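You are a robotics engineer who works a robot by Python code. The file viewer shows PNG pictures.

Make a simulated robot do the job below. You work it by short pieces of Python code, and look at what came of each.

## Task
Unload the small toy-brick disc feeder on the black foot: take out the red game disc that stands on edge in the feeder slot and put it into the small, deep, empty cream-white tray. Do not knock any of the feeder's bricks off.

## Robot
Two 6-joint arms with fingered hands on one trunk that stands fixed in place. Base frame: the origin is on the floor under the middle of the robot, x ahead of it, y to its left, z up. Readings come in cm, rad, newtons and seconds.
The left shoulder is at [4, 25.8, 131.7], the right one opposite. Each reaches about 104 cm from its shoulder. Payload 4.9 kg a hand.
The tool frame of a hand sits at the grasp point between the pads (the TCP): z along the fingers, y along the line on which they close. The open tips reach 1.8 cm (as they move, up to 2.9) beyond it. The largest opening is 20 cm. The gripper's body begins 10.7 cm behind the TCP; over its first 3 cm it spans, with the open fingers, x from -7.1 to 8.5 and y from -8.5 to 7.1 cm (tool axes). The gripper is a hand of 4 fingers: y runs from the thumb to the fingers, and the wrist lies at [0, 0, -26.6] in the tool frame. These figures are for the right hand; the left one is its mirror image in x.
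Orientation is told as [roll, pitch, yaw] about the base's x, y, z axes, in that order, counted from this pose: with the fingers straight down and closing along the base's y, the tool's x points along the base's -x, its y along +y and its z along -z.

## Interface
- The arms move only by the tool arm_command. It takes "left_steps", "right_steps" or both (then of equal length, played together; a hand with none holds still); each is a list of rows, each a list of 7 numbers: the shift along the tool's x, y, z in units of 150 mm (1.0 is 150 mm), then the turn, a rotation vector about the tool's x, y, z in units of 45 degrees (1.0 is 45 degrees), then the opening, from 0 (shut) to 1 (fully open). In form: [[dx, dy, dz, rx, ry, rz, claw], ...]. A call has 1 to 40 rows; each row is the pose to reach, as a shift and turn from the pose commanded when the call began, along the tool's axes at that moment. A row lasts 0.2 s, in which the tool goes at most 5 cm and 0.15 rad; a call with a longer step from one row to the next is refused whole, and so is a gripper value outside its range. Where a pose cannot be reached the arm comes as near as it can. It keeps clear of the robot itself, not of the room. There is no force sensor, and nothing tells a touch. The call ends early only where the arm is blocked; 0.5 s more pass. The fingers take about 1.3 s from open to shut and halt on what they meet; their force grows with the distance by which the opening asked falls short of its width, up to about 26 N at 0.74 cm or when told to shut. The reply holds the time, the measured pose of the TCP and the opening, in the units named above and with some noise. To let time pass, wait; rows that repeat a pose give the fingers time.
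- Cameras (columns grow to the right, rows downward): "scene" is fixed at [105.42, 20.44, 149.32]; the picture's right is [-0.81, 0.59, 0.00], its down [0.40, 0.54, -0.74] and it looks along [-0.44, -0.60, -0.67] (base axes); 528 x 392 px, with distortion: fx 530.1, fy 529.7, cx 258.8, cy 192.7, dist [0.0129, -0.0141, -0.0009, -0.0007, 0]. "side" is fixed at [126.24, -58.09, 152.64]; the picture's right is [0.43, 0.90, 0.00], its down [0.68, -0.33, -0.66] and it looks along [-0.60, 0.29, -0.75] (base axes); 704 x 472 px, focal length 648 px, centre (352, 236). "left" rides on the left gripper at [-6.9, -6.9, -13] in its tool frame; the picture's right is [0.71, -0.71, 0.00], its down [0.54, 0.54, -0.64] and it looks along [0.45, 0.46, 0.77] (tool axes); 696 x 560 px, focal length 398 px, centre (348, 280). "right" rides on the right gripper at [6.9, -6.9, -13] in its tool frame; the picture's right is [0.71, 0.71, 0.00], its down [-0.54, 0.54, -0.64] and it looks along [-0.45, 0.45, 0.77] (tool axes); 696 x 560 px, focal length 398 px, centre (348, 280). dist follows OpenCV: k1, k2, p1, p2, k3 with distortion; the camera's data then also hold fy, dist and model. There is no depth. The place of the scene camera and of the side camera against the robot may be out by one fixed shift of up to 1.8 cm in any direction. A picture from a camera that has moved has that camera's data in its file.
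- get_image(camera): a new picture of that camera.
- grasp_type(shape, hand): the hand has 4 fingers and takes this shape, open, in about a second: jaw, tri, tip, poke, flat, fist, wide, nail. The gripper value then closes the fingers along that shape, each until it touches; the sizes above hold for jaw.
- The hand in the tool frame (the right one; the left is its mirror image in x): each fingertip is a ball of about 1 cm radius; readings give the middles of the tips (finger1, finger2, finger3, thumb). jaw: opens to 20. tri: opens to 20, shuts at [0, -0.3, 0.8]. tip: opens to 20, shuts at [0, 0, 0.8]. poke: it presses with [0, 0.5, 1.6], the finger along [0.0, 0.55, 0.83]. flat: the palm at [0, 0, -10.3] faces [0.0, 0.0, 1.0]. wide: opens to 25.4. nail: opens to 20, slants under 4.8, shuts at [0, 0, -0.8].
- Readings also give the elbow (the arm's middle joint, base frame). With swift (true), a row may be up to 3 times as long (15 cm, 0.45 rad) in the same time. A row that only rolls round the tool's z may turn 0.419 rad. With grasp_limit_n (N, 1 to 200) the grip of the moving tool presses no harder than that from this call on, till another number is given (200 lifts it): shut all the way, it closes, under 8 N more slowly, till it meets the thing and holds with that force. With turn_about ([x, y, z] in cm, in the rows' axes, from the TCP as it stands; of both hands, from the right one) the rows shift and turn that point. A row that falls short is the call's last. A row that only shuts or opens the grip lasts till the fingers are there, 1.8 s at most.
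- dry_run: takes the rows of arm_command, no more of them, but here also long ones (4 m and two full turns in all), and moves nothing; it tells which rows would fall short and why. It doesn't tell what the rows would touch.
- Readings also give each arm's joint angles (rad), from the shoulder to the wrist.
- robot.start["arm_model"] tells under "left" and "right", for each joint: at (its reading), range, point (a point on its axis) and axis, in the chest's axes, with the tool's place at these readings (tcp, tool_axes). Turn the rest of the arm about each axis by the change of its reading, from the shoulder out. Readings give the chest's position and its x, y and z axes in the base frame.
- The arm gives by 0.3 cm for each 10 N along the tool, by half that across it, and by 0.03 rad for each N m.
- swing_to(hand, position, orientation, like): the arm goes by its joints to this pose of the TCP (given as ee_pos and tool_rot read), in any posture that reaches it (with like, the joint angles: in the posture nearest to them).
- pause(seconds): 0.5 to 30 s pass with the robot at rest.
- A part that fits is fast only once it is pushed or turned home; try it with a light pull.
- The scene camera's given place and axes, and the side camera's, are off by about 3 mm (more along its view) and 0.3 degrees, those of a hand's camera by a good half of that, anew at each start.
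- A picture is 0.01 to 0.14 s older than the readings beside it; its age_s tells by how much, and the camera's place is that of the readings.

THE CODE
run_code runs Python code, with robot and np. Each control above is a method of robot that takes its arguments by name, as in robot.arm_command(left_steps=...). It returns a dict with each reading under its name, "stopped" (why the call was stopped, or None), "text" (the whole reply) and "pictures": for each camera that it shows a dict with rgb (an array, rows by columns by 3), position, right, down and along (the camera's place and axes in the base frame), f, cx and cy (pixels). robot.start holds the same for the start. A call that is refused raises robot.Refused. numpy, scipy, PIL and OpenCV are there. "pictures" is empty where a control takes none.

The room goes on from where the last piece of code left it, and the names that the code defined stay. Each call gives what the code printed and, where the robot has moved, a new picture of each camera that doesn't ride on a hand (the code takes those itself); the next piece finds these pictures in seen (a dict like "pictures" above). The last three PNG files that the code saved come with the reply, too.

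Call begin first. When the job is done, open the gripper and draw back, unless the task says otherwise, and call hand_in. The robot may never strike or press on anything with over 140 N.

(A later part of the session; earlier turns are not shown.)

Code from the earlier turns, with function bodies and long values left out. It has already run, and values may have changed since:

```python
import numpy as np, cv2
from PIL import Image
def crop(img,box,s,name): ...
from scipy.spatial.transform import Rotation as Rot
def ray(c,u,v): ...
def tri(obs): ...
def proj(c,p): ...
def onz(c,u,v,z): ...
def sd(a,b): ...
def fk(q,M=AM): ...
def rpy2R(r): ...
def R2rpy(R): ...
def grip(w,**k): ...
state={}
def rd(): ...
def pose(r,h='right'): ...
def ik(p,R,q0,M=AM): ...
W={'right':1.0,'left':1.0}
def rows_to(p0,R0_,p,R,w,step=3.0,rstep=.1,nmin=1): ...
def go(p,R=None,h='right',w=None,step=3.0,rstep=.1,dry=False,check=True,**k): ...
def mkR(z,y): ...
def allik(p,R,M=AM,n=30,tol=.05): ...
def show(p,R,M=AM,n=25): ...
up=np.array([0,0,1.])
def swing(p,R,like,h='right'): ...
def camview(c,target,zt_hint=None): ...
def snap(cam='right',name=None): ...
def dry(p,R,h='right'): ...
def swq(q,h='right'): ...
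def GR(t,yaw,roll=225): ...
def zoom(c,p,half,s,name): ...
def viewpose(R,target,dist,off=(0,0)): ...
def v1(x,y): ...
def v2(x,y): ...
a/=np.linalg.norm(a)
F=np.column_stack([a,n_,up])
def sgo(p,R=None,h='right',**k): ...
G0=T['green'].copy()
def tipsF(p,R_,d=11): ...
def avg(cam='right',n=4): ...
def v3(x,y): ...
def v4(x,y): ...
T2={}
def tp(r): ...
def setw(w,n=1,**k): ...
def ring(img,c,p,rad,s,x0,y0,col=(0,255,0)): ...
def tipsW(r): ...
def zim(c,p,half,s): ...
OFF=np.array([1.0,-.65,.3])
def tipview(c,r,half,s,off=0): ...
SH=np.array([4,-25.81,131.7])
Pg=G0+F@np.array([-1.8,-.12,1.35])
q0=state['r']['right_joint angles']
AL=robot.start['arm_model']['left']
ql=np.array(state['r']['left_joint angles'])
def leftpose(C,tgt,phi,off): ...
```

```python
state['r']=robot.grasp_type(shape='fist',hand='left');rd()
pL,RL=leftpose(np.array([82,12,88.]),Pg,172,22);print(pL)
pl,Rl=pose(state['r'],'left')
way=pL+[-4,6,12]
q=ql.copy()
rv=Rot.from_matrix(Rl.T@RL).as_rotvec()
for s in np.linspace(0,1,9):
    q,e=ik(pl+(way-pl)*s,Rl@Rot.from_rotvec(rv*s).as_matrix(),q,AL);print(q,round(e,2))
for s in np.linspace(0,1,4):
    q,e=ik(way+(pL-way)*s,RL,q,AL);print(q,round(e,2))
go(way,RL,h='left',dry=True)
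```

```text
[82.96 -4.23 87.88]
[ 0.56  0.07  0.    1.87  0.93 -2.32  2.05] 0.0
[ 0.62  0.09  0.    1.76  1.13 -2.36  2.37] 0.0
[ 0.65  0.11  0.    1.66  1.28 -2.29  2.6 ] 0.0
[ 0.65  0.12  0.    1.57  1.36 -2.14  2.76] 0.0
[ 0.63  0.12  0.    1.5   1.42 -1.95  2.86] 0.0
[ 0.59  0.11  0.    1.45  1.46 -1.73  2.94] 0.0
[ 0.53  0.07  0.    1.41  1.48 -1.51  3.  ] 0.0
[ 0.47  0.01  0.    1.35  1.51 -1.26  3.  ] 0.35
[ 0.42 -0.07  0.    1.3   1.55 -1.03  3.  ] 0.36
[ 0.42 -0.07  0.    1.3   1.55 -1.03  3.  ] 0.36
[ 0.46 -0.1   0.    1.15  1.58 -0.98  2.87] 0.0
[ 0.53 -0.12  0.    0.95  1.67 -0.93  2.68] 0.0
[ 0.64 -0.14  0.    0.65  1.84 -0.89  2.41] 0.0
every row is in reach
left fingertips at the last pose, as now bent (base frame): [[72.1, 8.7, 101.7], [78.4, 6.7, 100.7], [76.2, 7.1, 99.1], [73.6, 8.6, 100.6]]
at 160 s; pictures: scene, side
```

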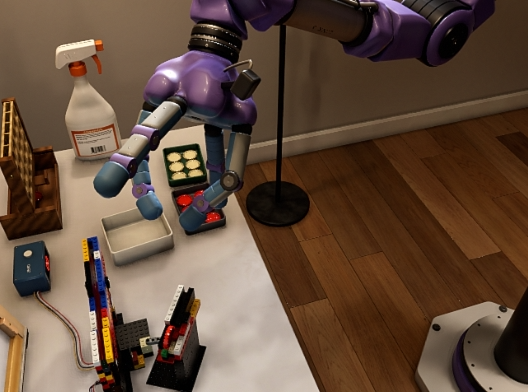

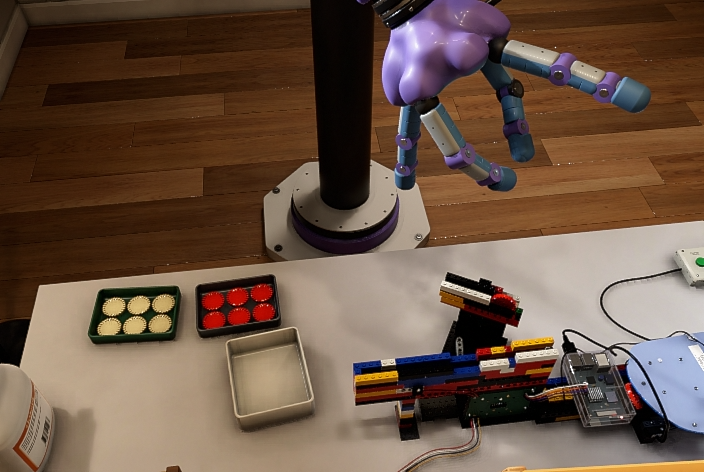

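```python
pw,Rw=leftpose(np.array([82,12,88.]),Pg,185,22)
sgo(way,Rw,h='left')
sgo(pL+[-1,1,4],RL,h='left')
sgo(pL,RL,h='left',step=1.5);rd()
print(state['r']['left_fingertips'])
L1=avg('left');Image.fromarray(L1['rgb']).save('c.png');zoom(L1,[91,-21.5,85],70,8,'a.png')
```

```text
left [79.29  2.07 99.73] err [ 0.33  0.3  -0.15] rot 0.006 w 0.02 q [0.419, -0.068, 0.0, 1.262, 1.663, -0.995, 2.681] None
left [81.91 -3.31 91.95] err [-0.05 -0.08  0.07] rot 0.007 w 0.02 q [0.543, -0.136, 0.0, 0.918, 1.67, -0.922, 2.651] None
left [82.89 -4.19 87.81] err [-0.07  0.04 -0.07] rot 0.007 w 0.02 q [0.634, -0.138, 0.0, 0.668, 1.82, -0.887, 2.424] None
[[1.41, 0.18, -9.75], [-1.16, -2.35, -4.16], [-1.6, -0.08, -5.8], [-0.02, 0.1, -8.76]]
a.png origin 261 100 scale 8
at 168 s; pictures: scene, side, c.png, a.png
```

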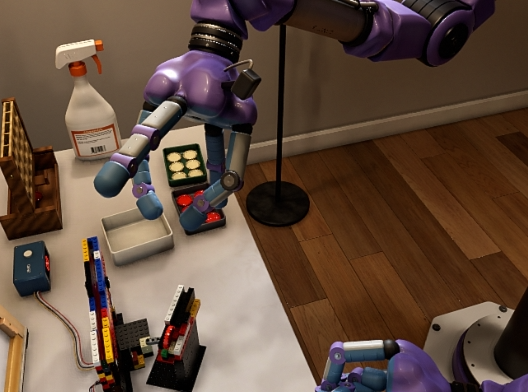

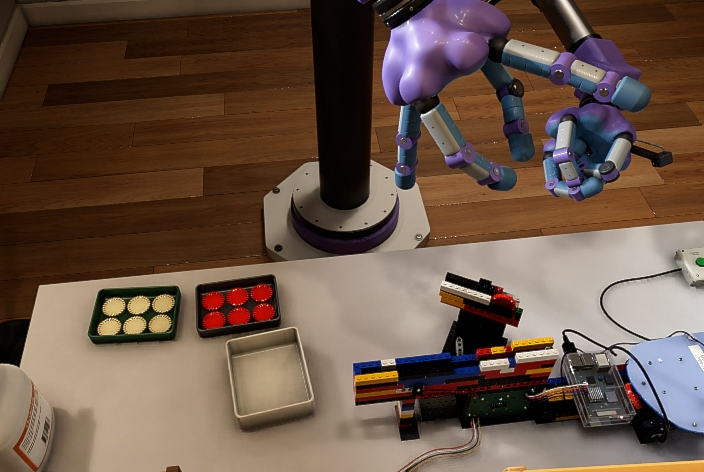

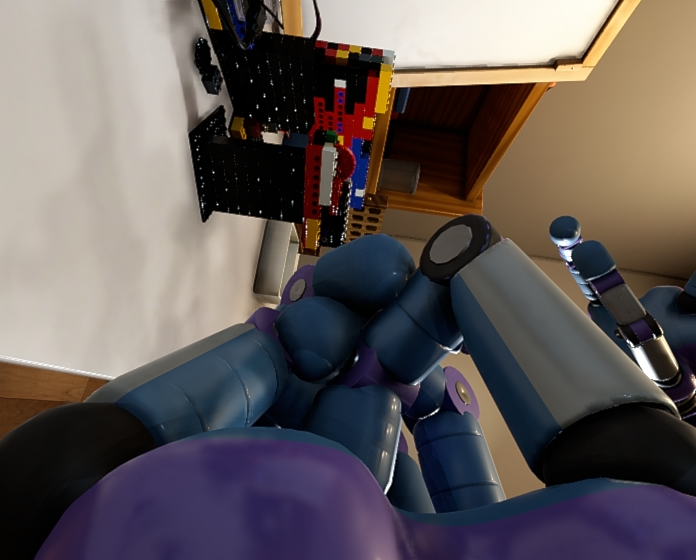

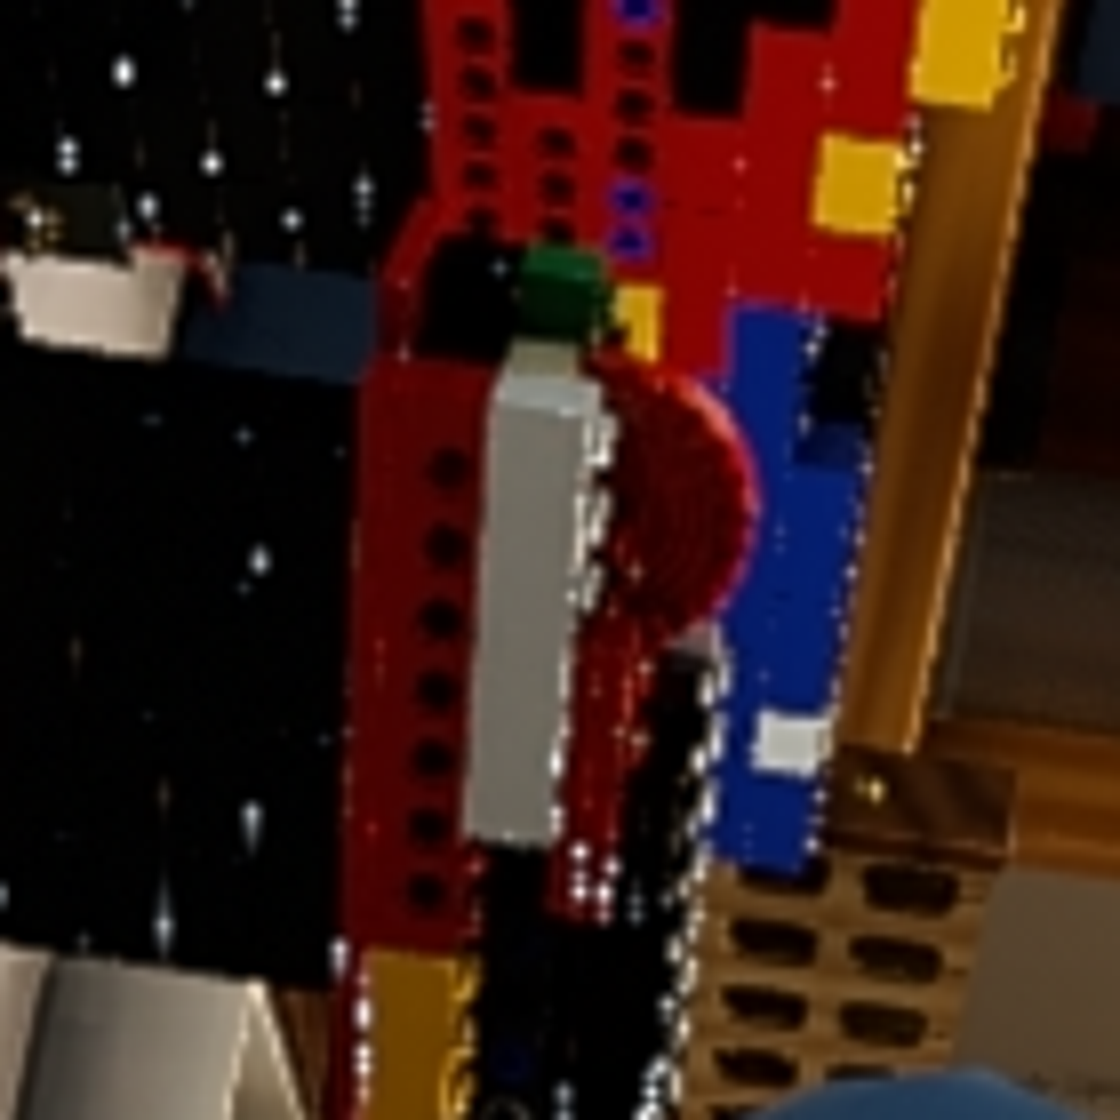

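```python
def projN(c,Pts):
    q=Pts-c['position'];z=q@c['along'];x=q@c['right']/z;y=q@c['down']/z
    fy=c.get('fy',c['f'])
    if 'dist' in c:
        k1,k2,p1,p2,k3=c['dist'];r2=x*x+y*y;g=1+k1*r2+k2*r2*r2
        x,y=x*g+2*p1*x*y+p2*(r2+2*x*x),y*g+p1*(r2+2*y*y)+2*p2*x*y
    return c['cx']+c['f']*x,c['cy']+fy*y
def virt(c,ctr,hw=5,hh=5,ppc=90,gam=.65,marks=(),grid=True,upv=up):
    v=ctr-c['position'];v=v/np.linalg.norm(v);e1=np.cross(v,upv);e1/=np.linalg.norm(e1);e2=np.cross(e1,v)
    X,Y=np.meshgrid(np.arange(-hw*ppc,hw*ppc)/ppc,-np.arange(-hh*ppc,hh*ppc)/ppc)
    u,w=projN(c,ctr+X[...,None]*e1+Y[...,None]*e2)
    im=cv2.remap(c['rgb'],(u-.5).astype(np.float32),(w-.5).astype(np.float32),cv2.INTER_CUBIC)
    im=(255*(im/255.)**gam).astype(np.uint8)
    if grid:
        for k in range(-int(hh),int(hh)+1):
            y=int((hh-k)*ppc);cv2.line(im,(0,y),(14,y),(0,255,255),1);cv2.putText(im,str(k),(16,y+4),0,.45,(0,255,255),1)
    D0=np.linalg.norm(ctr-c['position'])
    for p,rad in marks:
        q=p-c['position'];s=D0/(q@v);x=(hw+q@e1*s)*ppc;y=(hh-q@e2*s)*ppc
        cv2.circle(im,(int(x),int(y)),2,(0,255,0),-1)
        if rad:cv2.circle(im,(int(x),int(y)),int(rad*s*ppc),(0,255,0),1,cv2.LINE_AA)
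    return im
def FW(*x):return G0+F@np.array(x,float)
DC=FW(-2.24,-.12,-.18)
Image.fromarray(virt(L1,FW(-2.24,0,1),marks=[(FW(-2.24,-.12,1.49),0),(T2['sw1'],0),(T2['sw2'],0),(T2['sw3'],0),(T2['green'],0),(T2['ro1'],0),(T2['wlo'],0)])).save('a.png')
RG=GR(43,31,178)
def tcp_for(pin,R=None):
    R=RG if R is None else R
    return pin-.8*R[:,2]
sgo(tcp_for(Pg)+[0,0,14],RG)
sgo(tcp_for(Pg)+[0,0,9],RG,step=1.5);r=rd()
print([((t-G0)@F) for t in tipsW(r)])
```

```text
right [ 92.13 -20.58 101.08] err [0.01 0.02 0.02] rot 0.005 w 2.25 q [1.009, 0.061, 0.0, 0.792, 0.852, -1.393, 1.312] None
right [ 92.06 -20.53  96.08] err [-0.06  0.07  0.02] rot 0.004 w 2.25 q [0.979, 0.058, 0.0, 0.721, 0.826, -1.269, 1.218] None
[array([ 7.35, -1.06, 21.89]), array([-2.09, -2.1 , 10.42]), array([-13.88,   1.55,   2.03]), array([-1.47,  2.07, 10.21])]
at 171 s; pictures: scene, side, a.png
```

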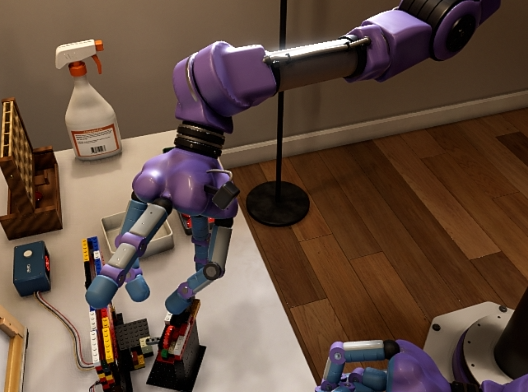

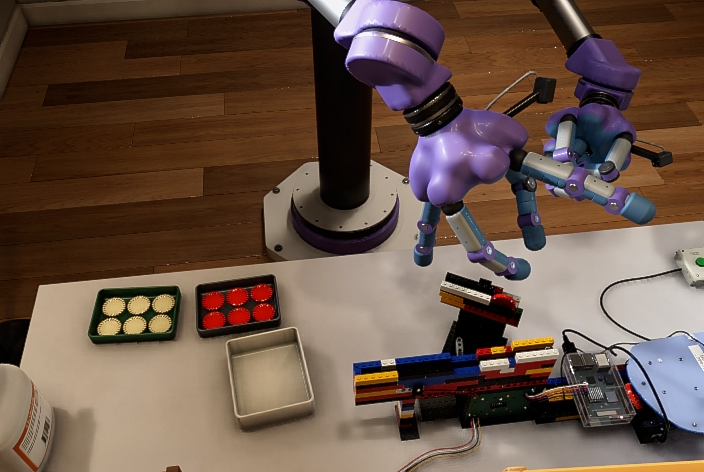

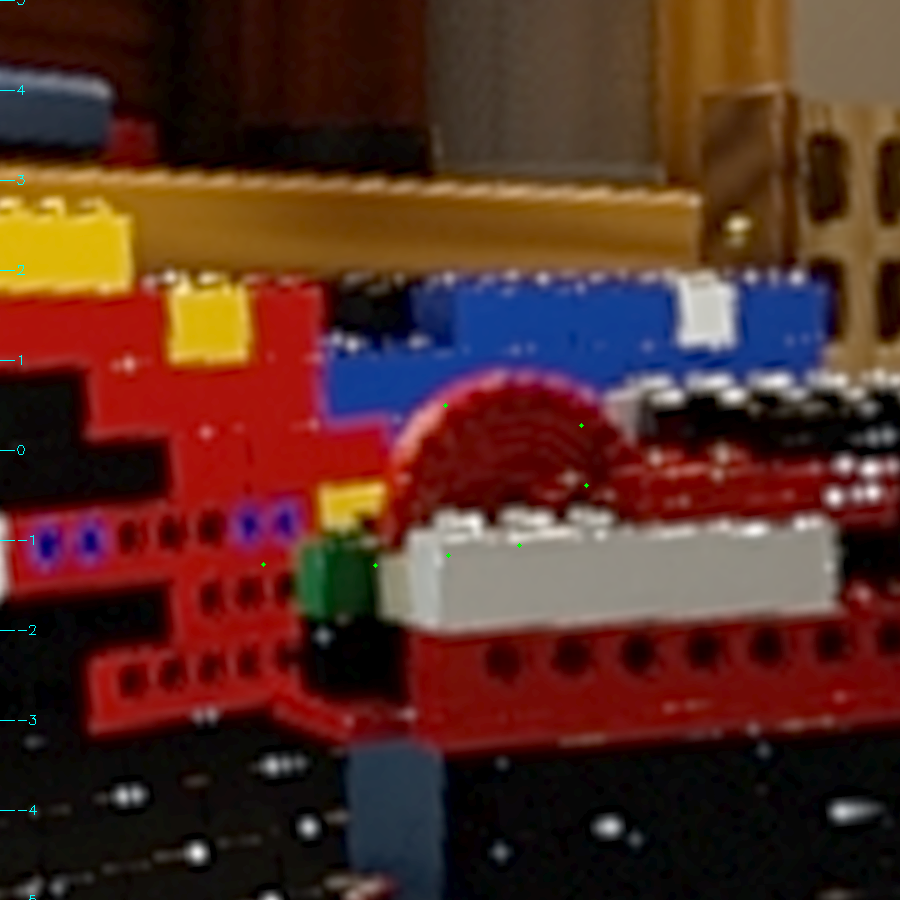

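```python
def look(r=None,hw=4.5):
    r=r or state['r'];tw=tipsW(r);print('tips F',[((t-G0)@F) for t in tw],'w',r['right_width'])
    mk=[(tw[1],1),(tw[3],1),(FW(-2.24,-.12,1.49),0)]
    ctr=FW(-2.1,0,1.8)
    global CL,CR,CS,CD
    CL=avg('left',3);CR=avg('right',3);CS=avg('scene',3);CD=avg('side',3)
    Image.fromarray(np.hstack([virt(CL,ctr,hw,hw,marks=mk),virt(CR,ctr,hw,hw,marks=mk,grid=False)])).save('a.png')
    mk2=[(p-OFF,rr) for p,rr in mk]
    Image.fromarray(np.hstack([virt(CS,ctr-OFF,6,6,65,marks=mk2,grid=False),virt(CD,ctr-OFF,6,6,65,marks=mk2,grid=False)])).save('b.png')
sgo(tcp_for(Pg)+[0,0,5.5],RG,step=1.0);r=rd()
Image.fromarray(snap('left')['rgb']).save('c.png')
sgo(tcp_for(Pg)+[0,0,3],RG,step=.7);r=rd()
look()
```

```text
right [ 92.1  -20.55  92.6 ] err [-0.02  0.05  0.04] rot 0.004 w 2.25 q [0.976, 0.058, 0.0, 0.639, 0.817, -1.176, 1.143] None
right [ 92.14 -20.62  89.99] err [ 0.02 -0.02 -0.07] rot 0.01 w 2.25 q [1.005, 0.059, 0.0, 0.522, 0.831, -1.098, 1.058] None
tips F [array([ 7.37, -1.15, 15.74]), array([-2.09, -2.2 ,  4.29]), array([-13.94,   1.4 ,  -4.03]), array([-1.51,  1.98,  4.11])] w 2.25
at 175 s; pictures: scene, side, c.png, a.png, b.png
```

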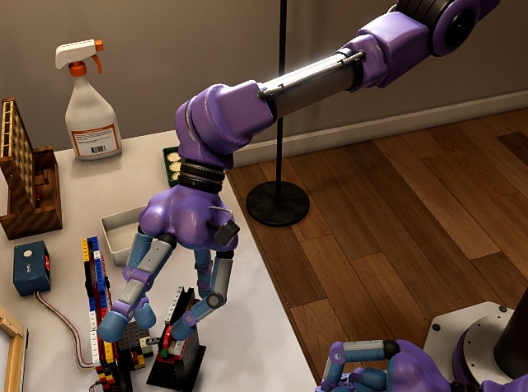

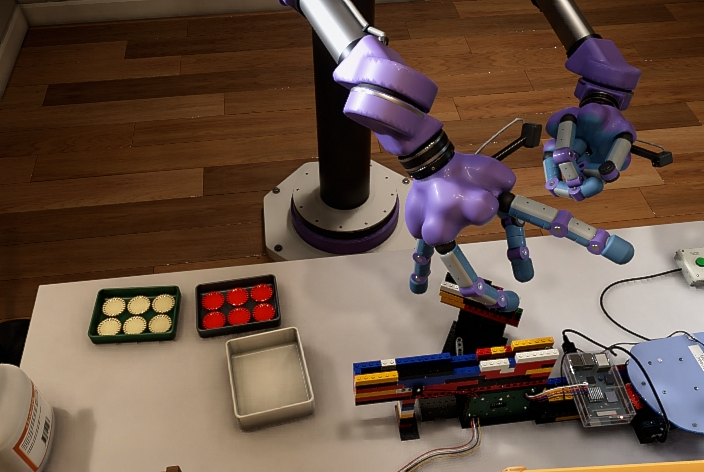

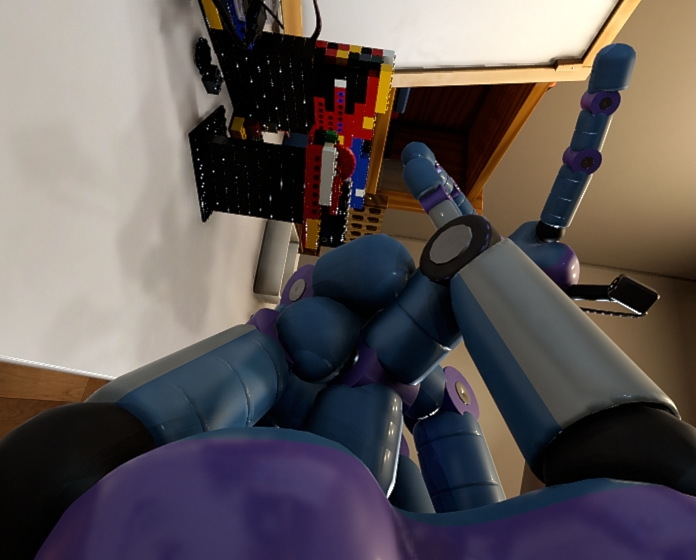

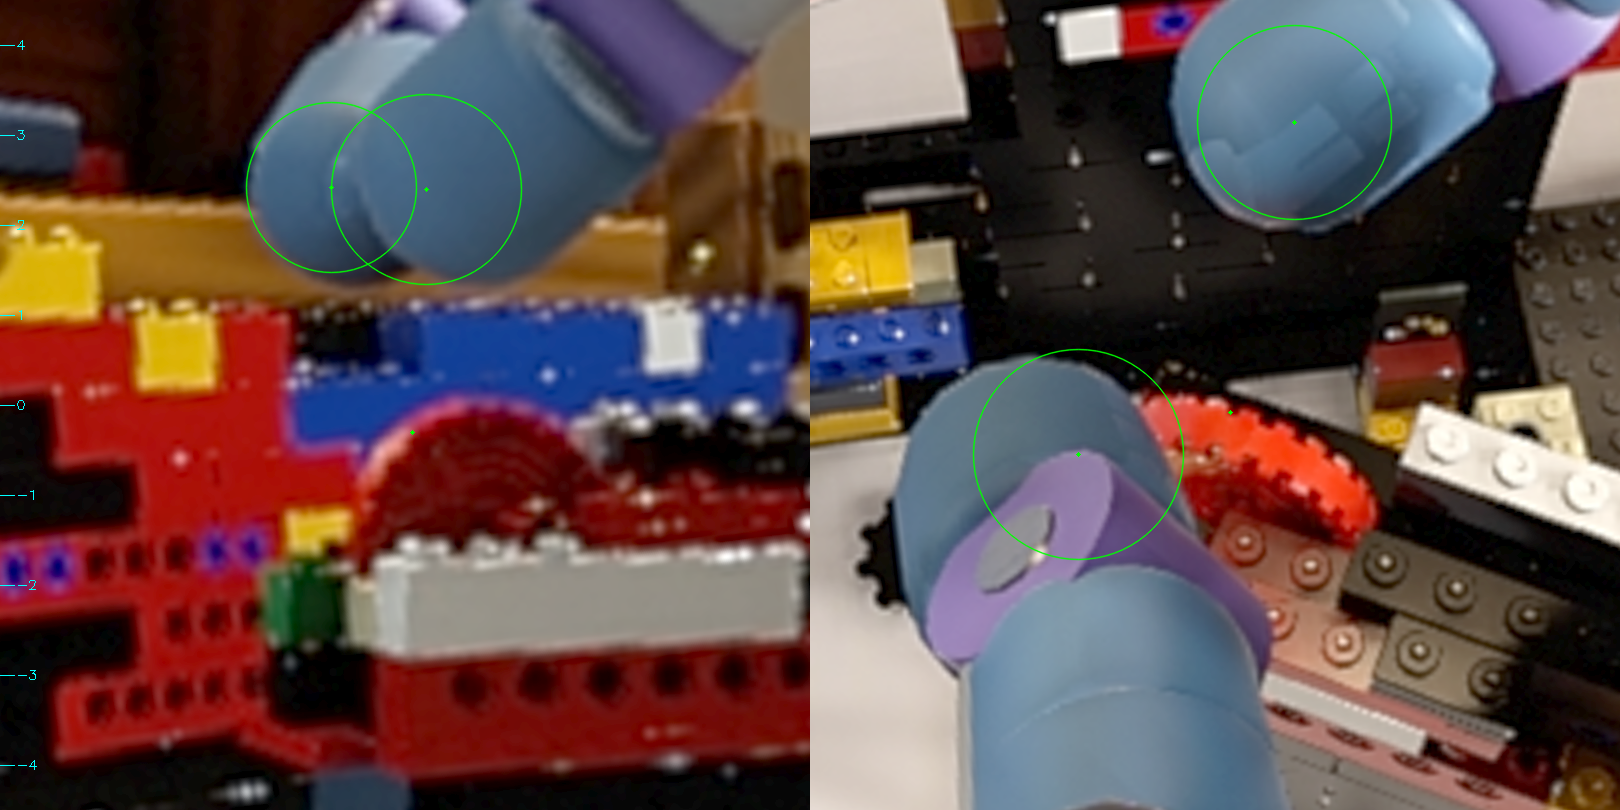

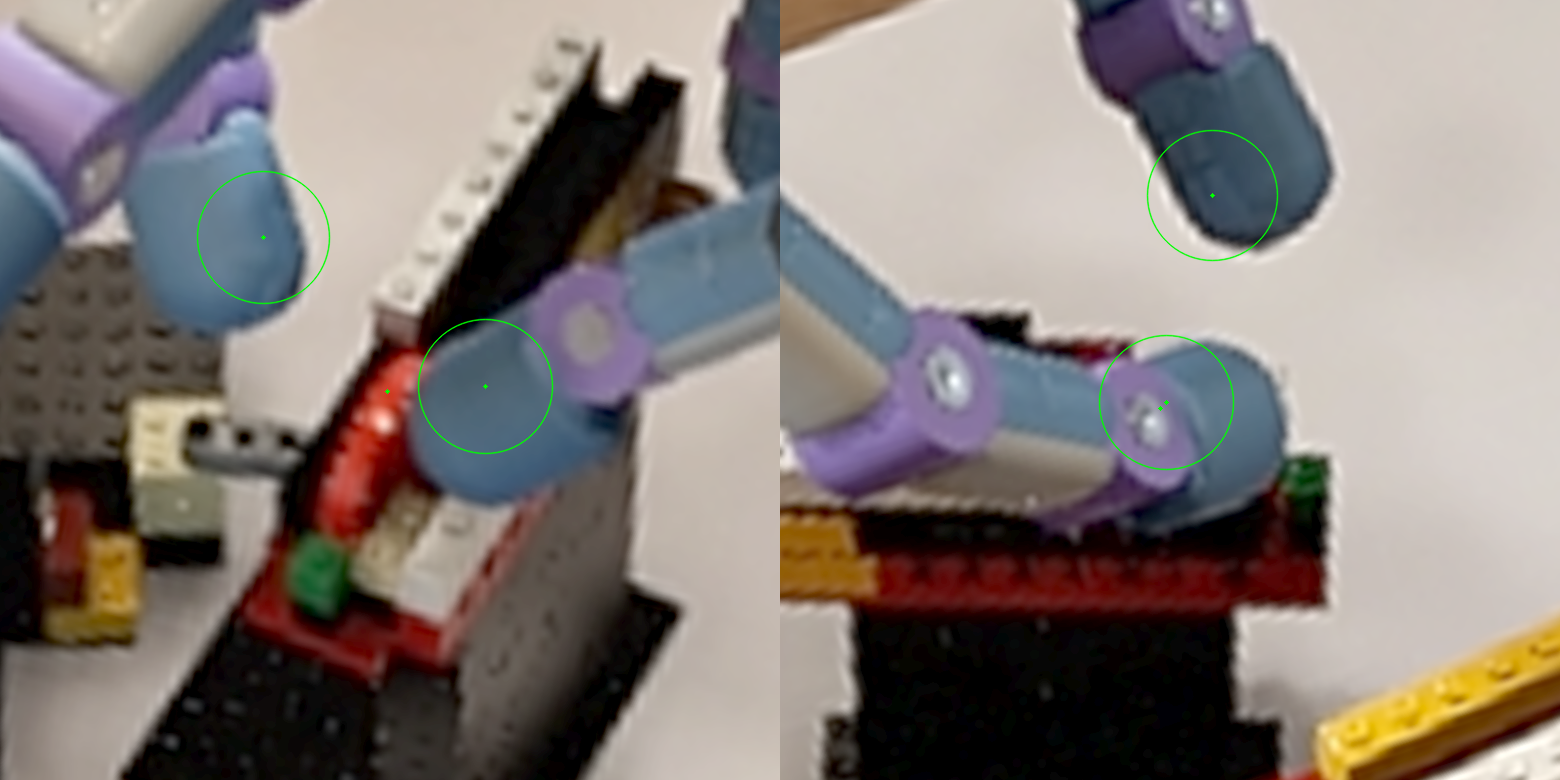

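```python
def rel(dF,step=.4,frame=None,**k):
    d=(F if frame is None else frame)@np.array(dF,float);p0,Rc=pose(state['r']);dp=Rc.T@d
    n=max(1,int(np.ceil(np.linalg.norm(d)/step)))
    r=robot.arm_command(right_steps=[[*(dp*i/n/15),0,0,0,W['right']] for i in range(1,n+1)],**k);state['r']=r
    print('moved',(np.array(r['right_ee_pos'])-p0)@F,r['stopped'],r['right_joint angles']);return r
rel([-.2,-.1,-1.9]);r=rd();print(tp(r));look()
```

```text
moved [-0.16 -0.17 -1.68] None [1.026, 0.061, 0.0, 0.435, 0.838, -1.031, 0.991]
t=176.9 w=2.25 f2=[0.01 2.09 0.81] th=[-0.05 -2.13  0.89] f3=[-14.59  -0.04  -1.44] f1=[14.59  0.   -1.33]
tips F [array([ 7.15, -1.26, 13.91]), array([-2.29, -2.3 ,  2.45]), array([-14.15,   1.29,  -5.88]), array([-1.72,  1.87,  2.28])] w 2.25
at 177 s; pictures: scene, side, a.png, b.png
```

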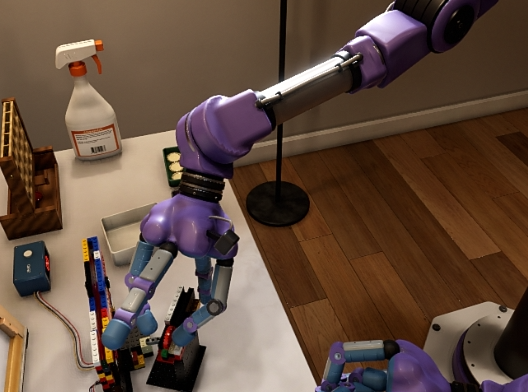

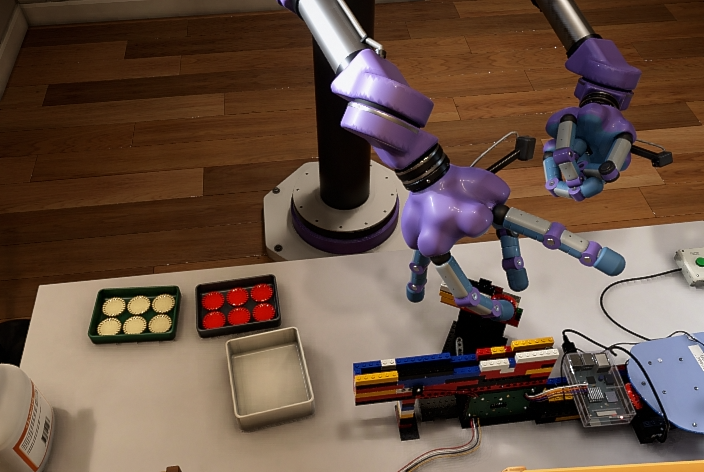

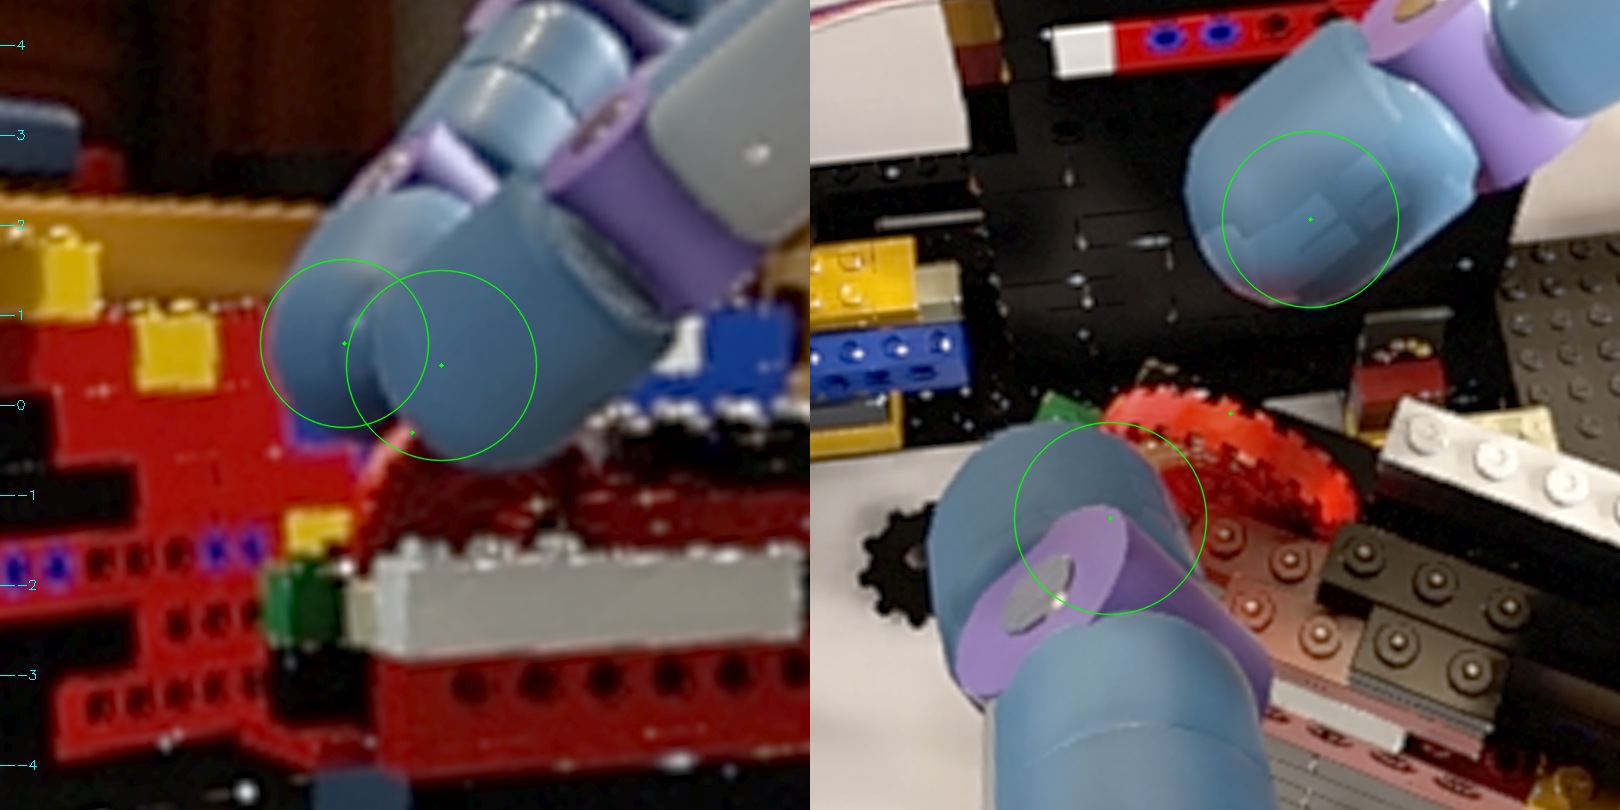

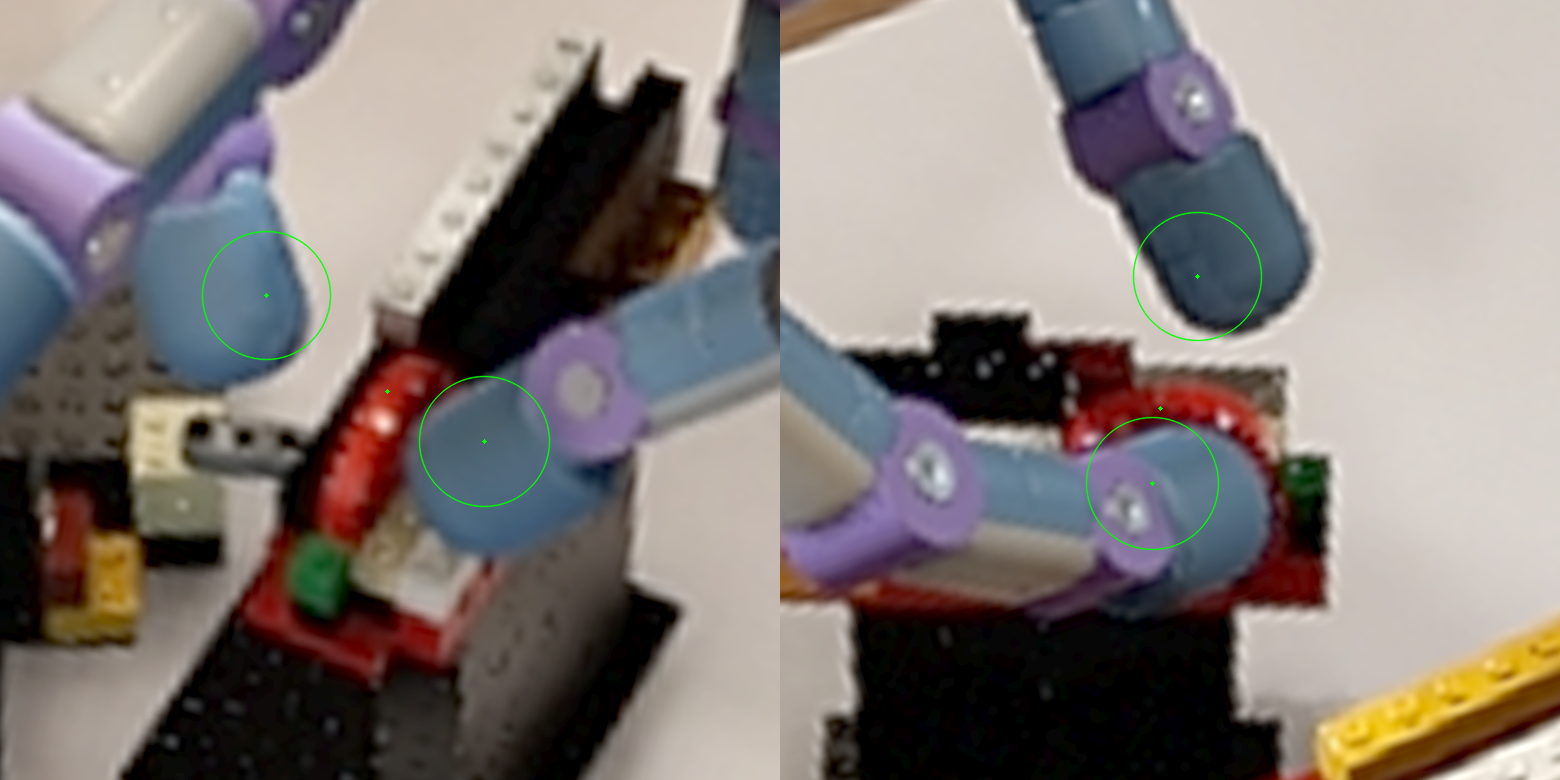

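```python
rel([0,.08,-.55],step=.2);r=rd();print(tp(r));look()
```

```text
moved [-0.05  0.   -0.55] None [1.031, 0.061, 0.0, 0.412, 0.838, -1.014, 0.976]
t=178.6 w=2.25 f2=[0.01 2.09 0.81] th=[-0.05 -2.13  0.89] f3=[-14.59  -0.04  -1.44] f1=[14.59  0.   -1.33]
tips F [array([ 7.12, -1.28, 13.38]), array([-2.33, -2.33,  1.93]), array([-14.19,   1.26,  -6.39]), array([-1.76,  1.85,  1.76])] w 2.25
at 179 s; pictures: scene, side, a.png, b.png
```

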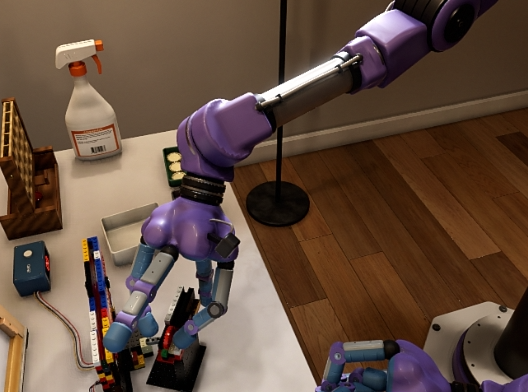

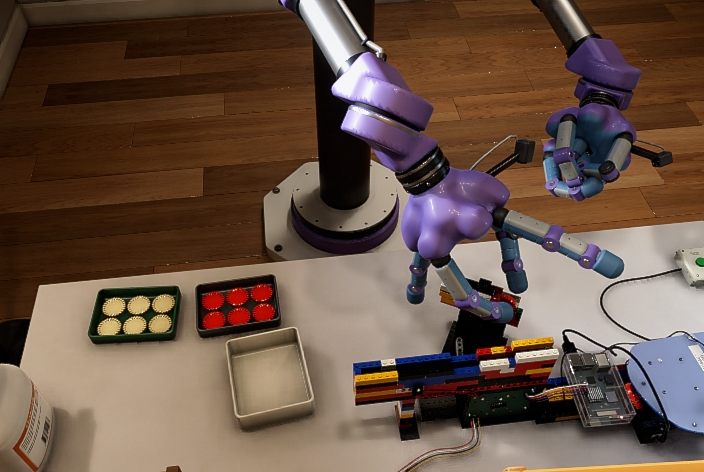

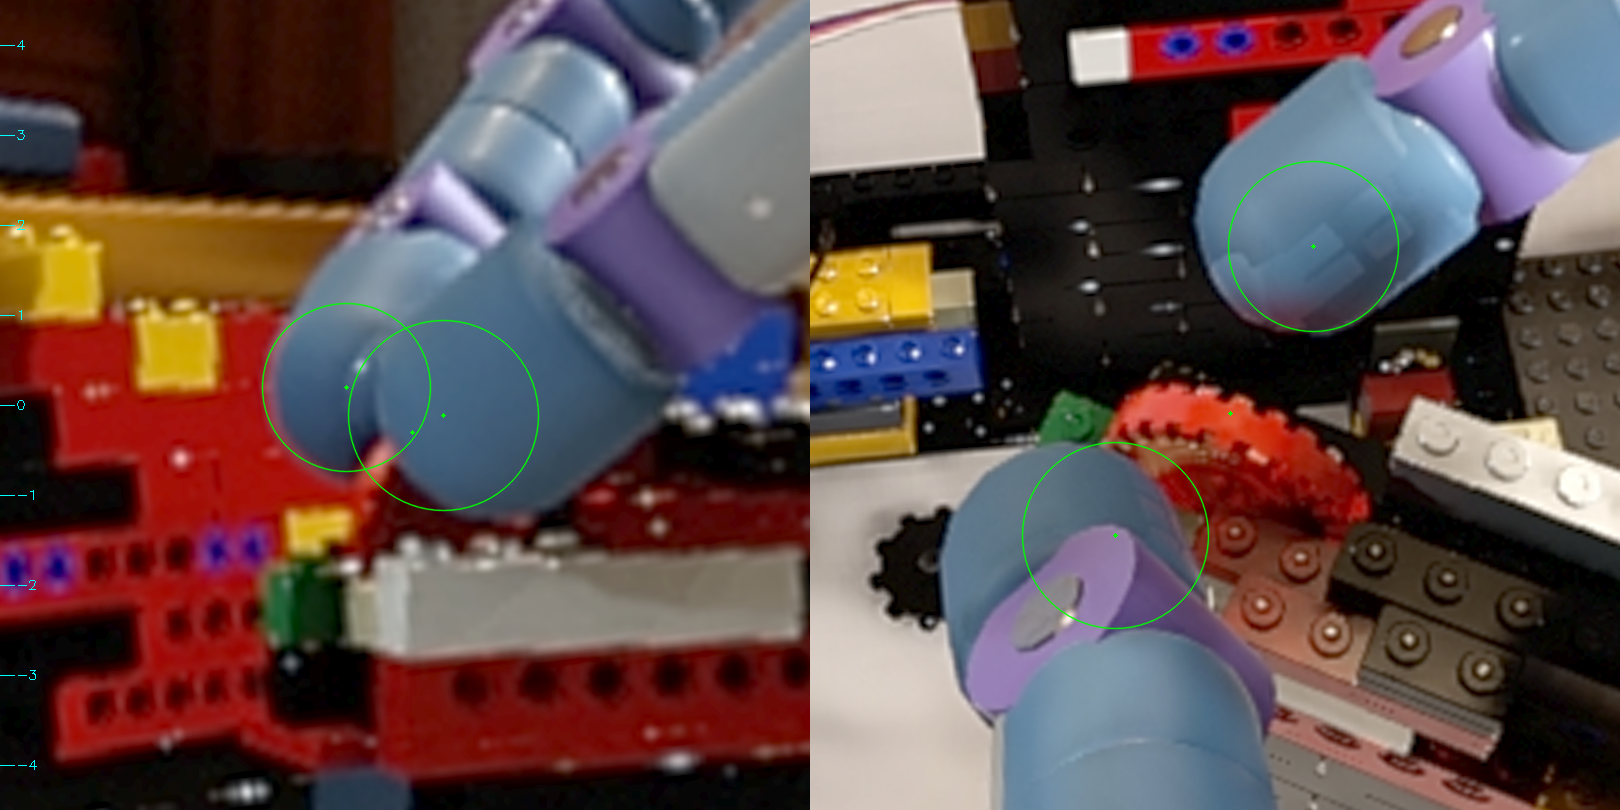

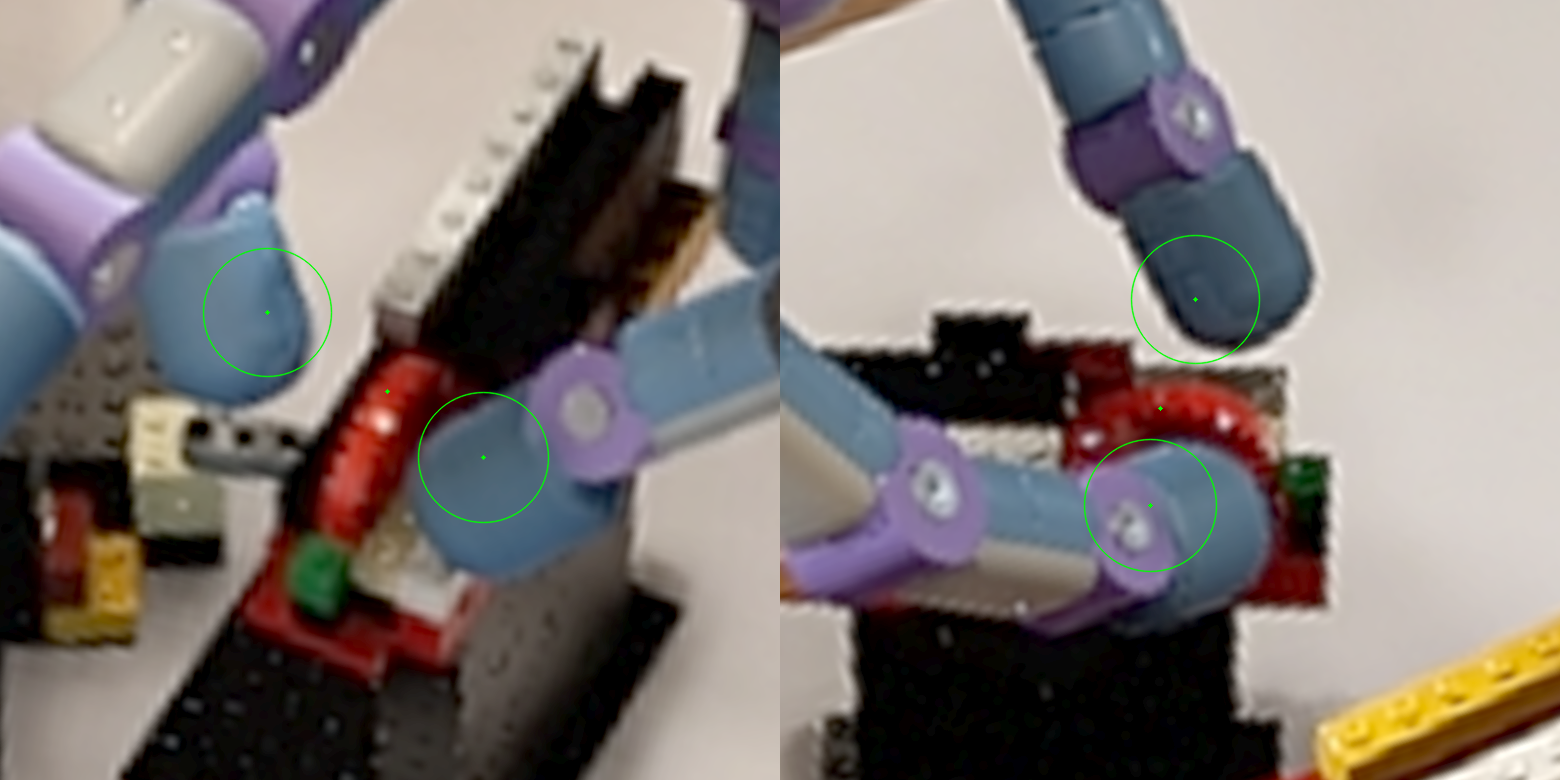

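```python
rel([0,.05,-.11]);r=rd();print(tp(r))
setw(0,grasp_limit_n=2.5)
for i in range(2):print(tp(rd()))
look()
```

```text
moved [ 0.01 -0.02 -0.07] None [1.033, 0.061, 0.0, 0.405, 0.84, -1.009, 0.97]
t=179.8 w=2.25 f2=[0.01 2.09 0.81] th=[-0.05 -2.13  0.89] f3=[-14.59  -0.04  -1.44] f1=[14.59  0.   -1.33]
0 t=181.1 w=0.28 f2=[0.06 1.26 0.81] th=[ 0.02 -1.11  0.86] f3=[-13.94  -0.02  -0.72] f1=[13.96  0.06 -0.82]
t=181.6 w=0.3 f2=[0.06 1.26 0.81] th=[ 0.08 -1.11  0.79] f3=[-13.42   0.    -0.4 ] f1=[13.52 -0.03 -0.46]
t=182.1 w=0.3 f2=[0.06 1.26 0.81] th=[ 0.08 -1.11  0.79] f3=[-13.42   0.    -0.4 ] f1=[13.54 -0.06 -0.45]
tips F [array([ 6.87, -1.22, 12.04]), array([-2.26, -1.5 ,  1.95]), array([-12.7 ,   1.03,  -6.38]), array([-1.94,  0.85,  1.94])] w 0.3
at 182 s; pictures: scene, side, a.png, b.png
```

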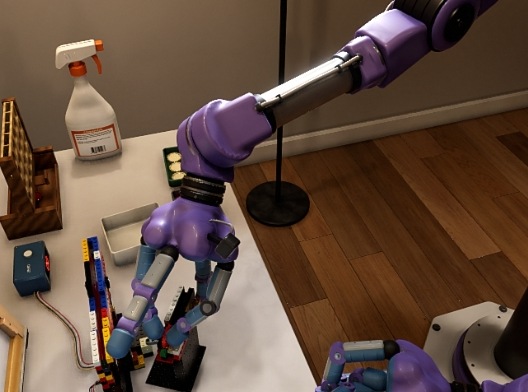

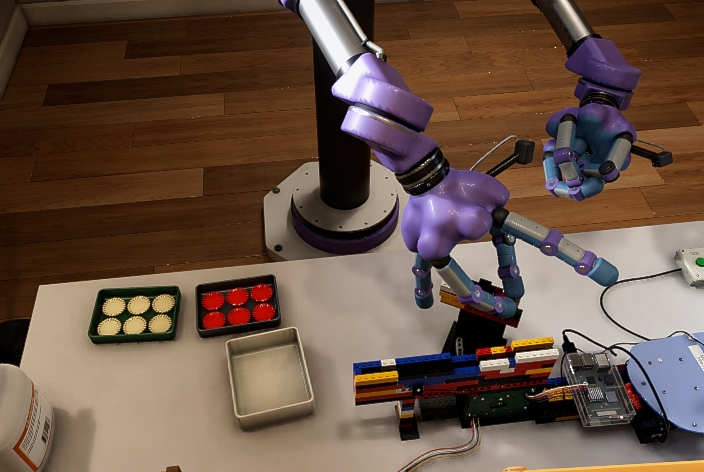

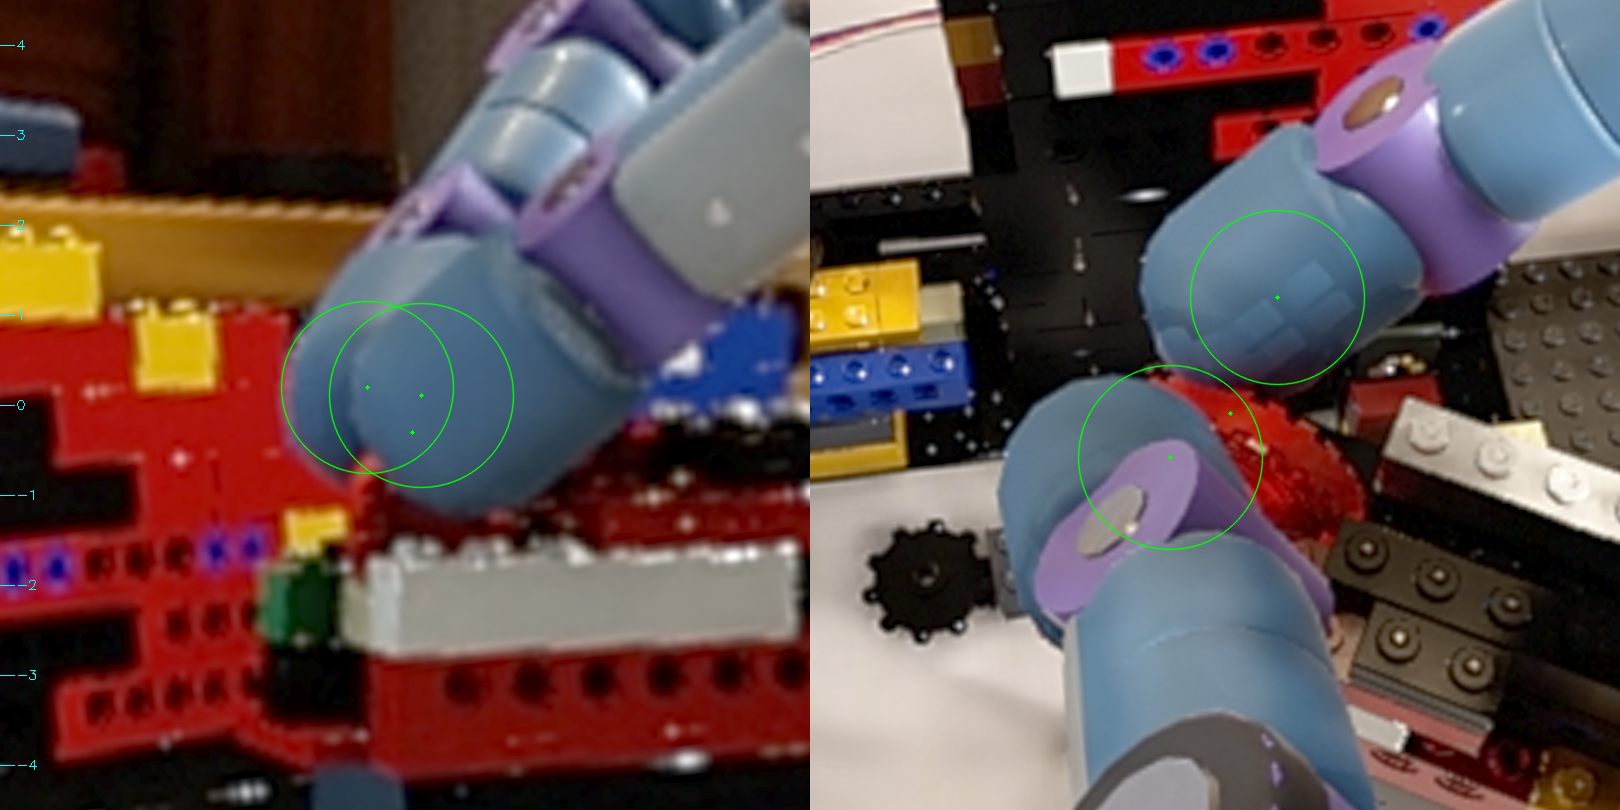

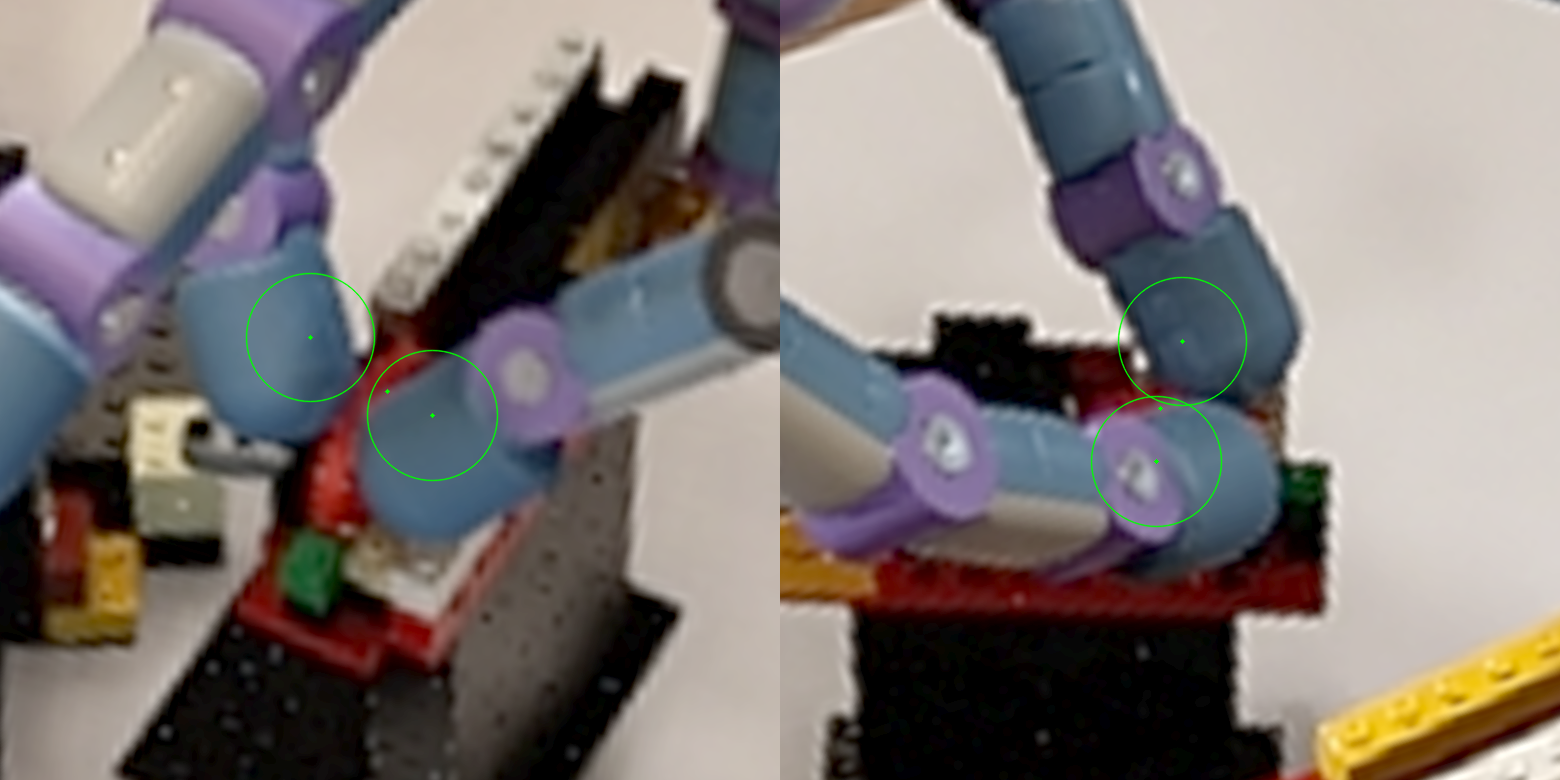

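```python
setw(.09);print(tp(rd()));print(tp(rd()))
look()
```

```text
0.09 t=183.4 w=1.73 f2=[-0.03  1.88  0.81] th=[ 0.06 -1.9   0.8 ] f3=[-14.33   0.06  -1.07] f1=[14.45 -0.01 -1.17]
t=183.9 w=1.73 f2=[-0.03  1.88  0.81] th=[ 0.06 -1.9   0.8 ] f3=[-14.49  -0.01  -1.22] f1=[14.59 -0.05 -1.29]
t=184.5 w=1.73 f2=[-0.03  1.88  0.81] th=[ 0.06 -1.9   0.8 ] f3=[-14.49  -0.01  -1.22] f1=[14.59 -0.05 -1.29]
tips F [array([ 7.08, -1.26, 13.35]), array([-2.41, -2.11,  1.9 ]), array([-14.04,   1.26,  -6.48]), array([-1.83,  1.63,  1.9 ])] w 1.73
at 184 s; pictures: scene, side, a.png, b.png
```

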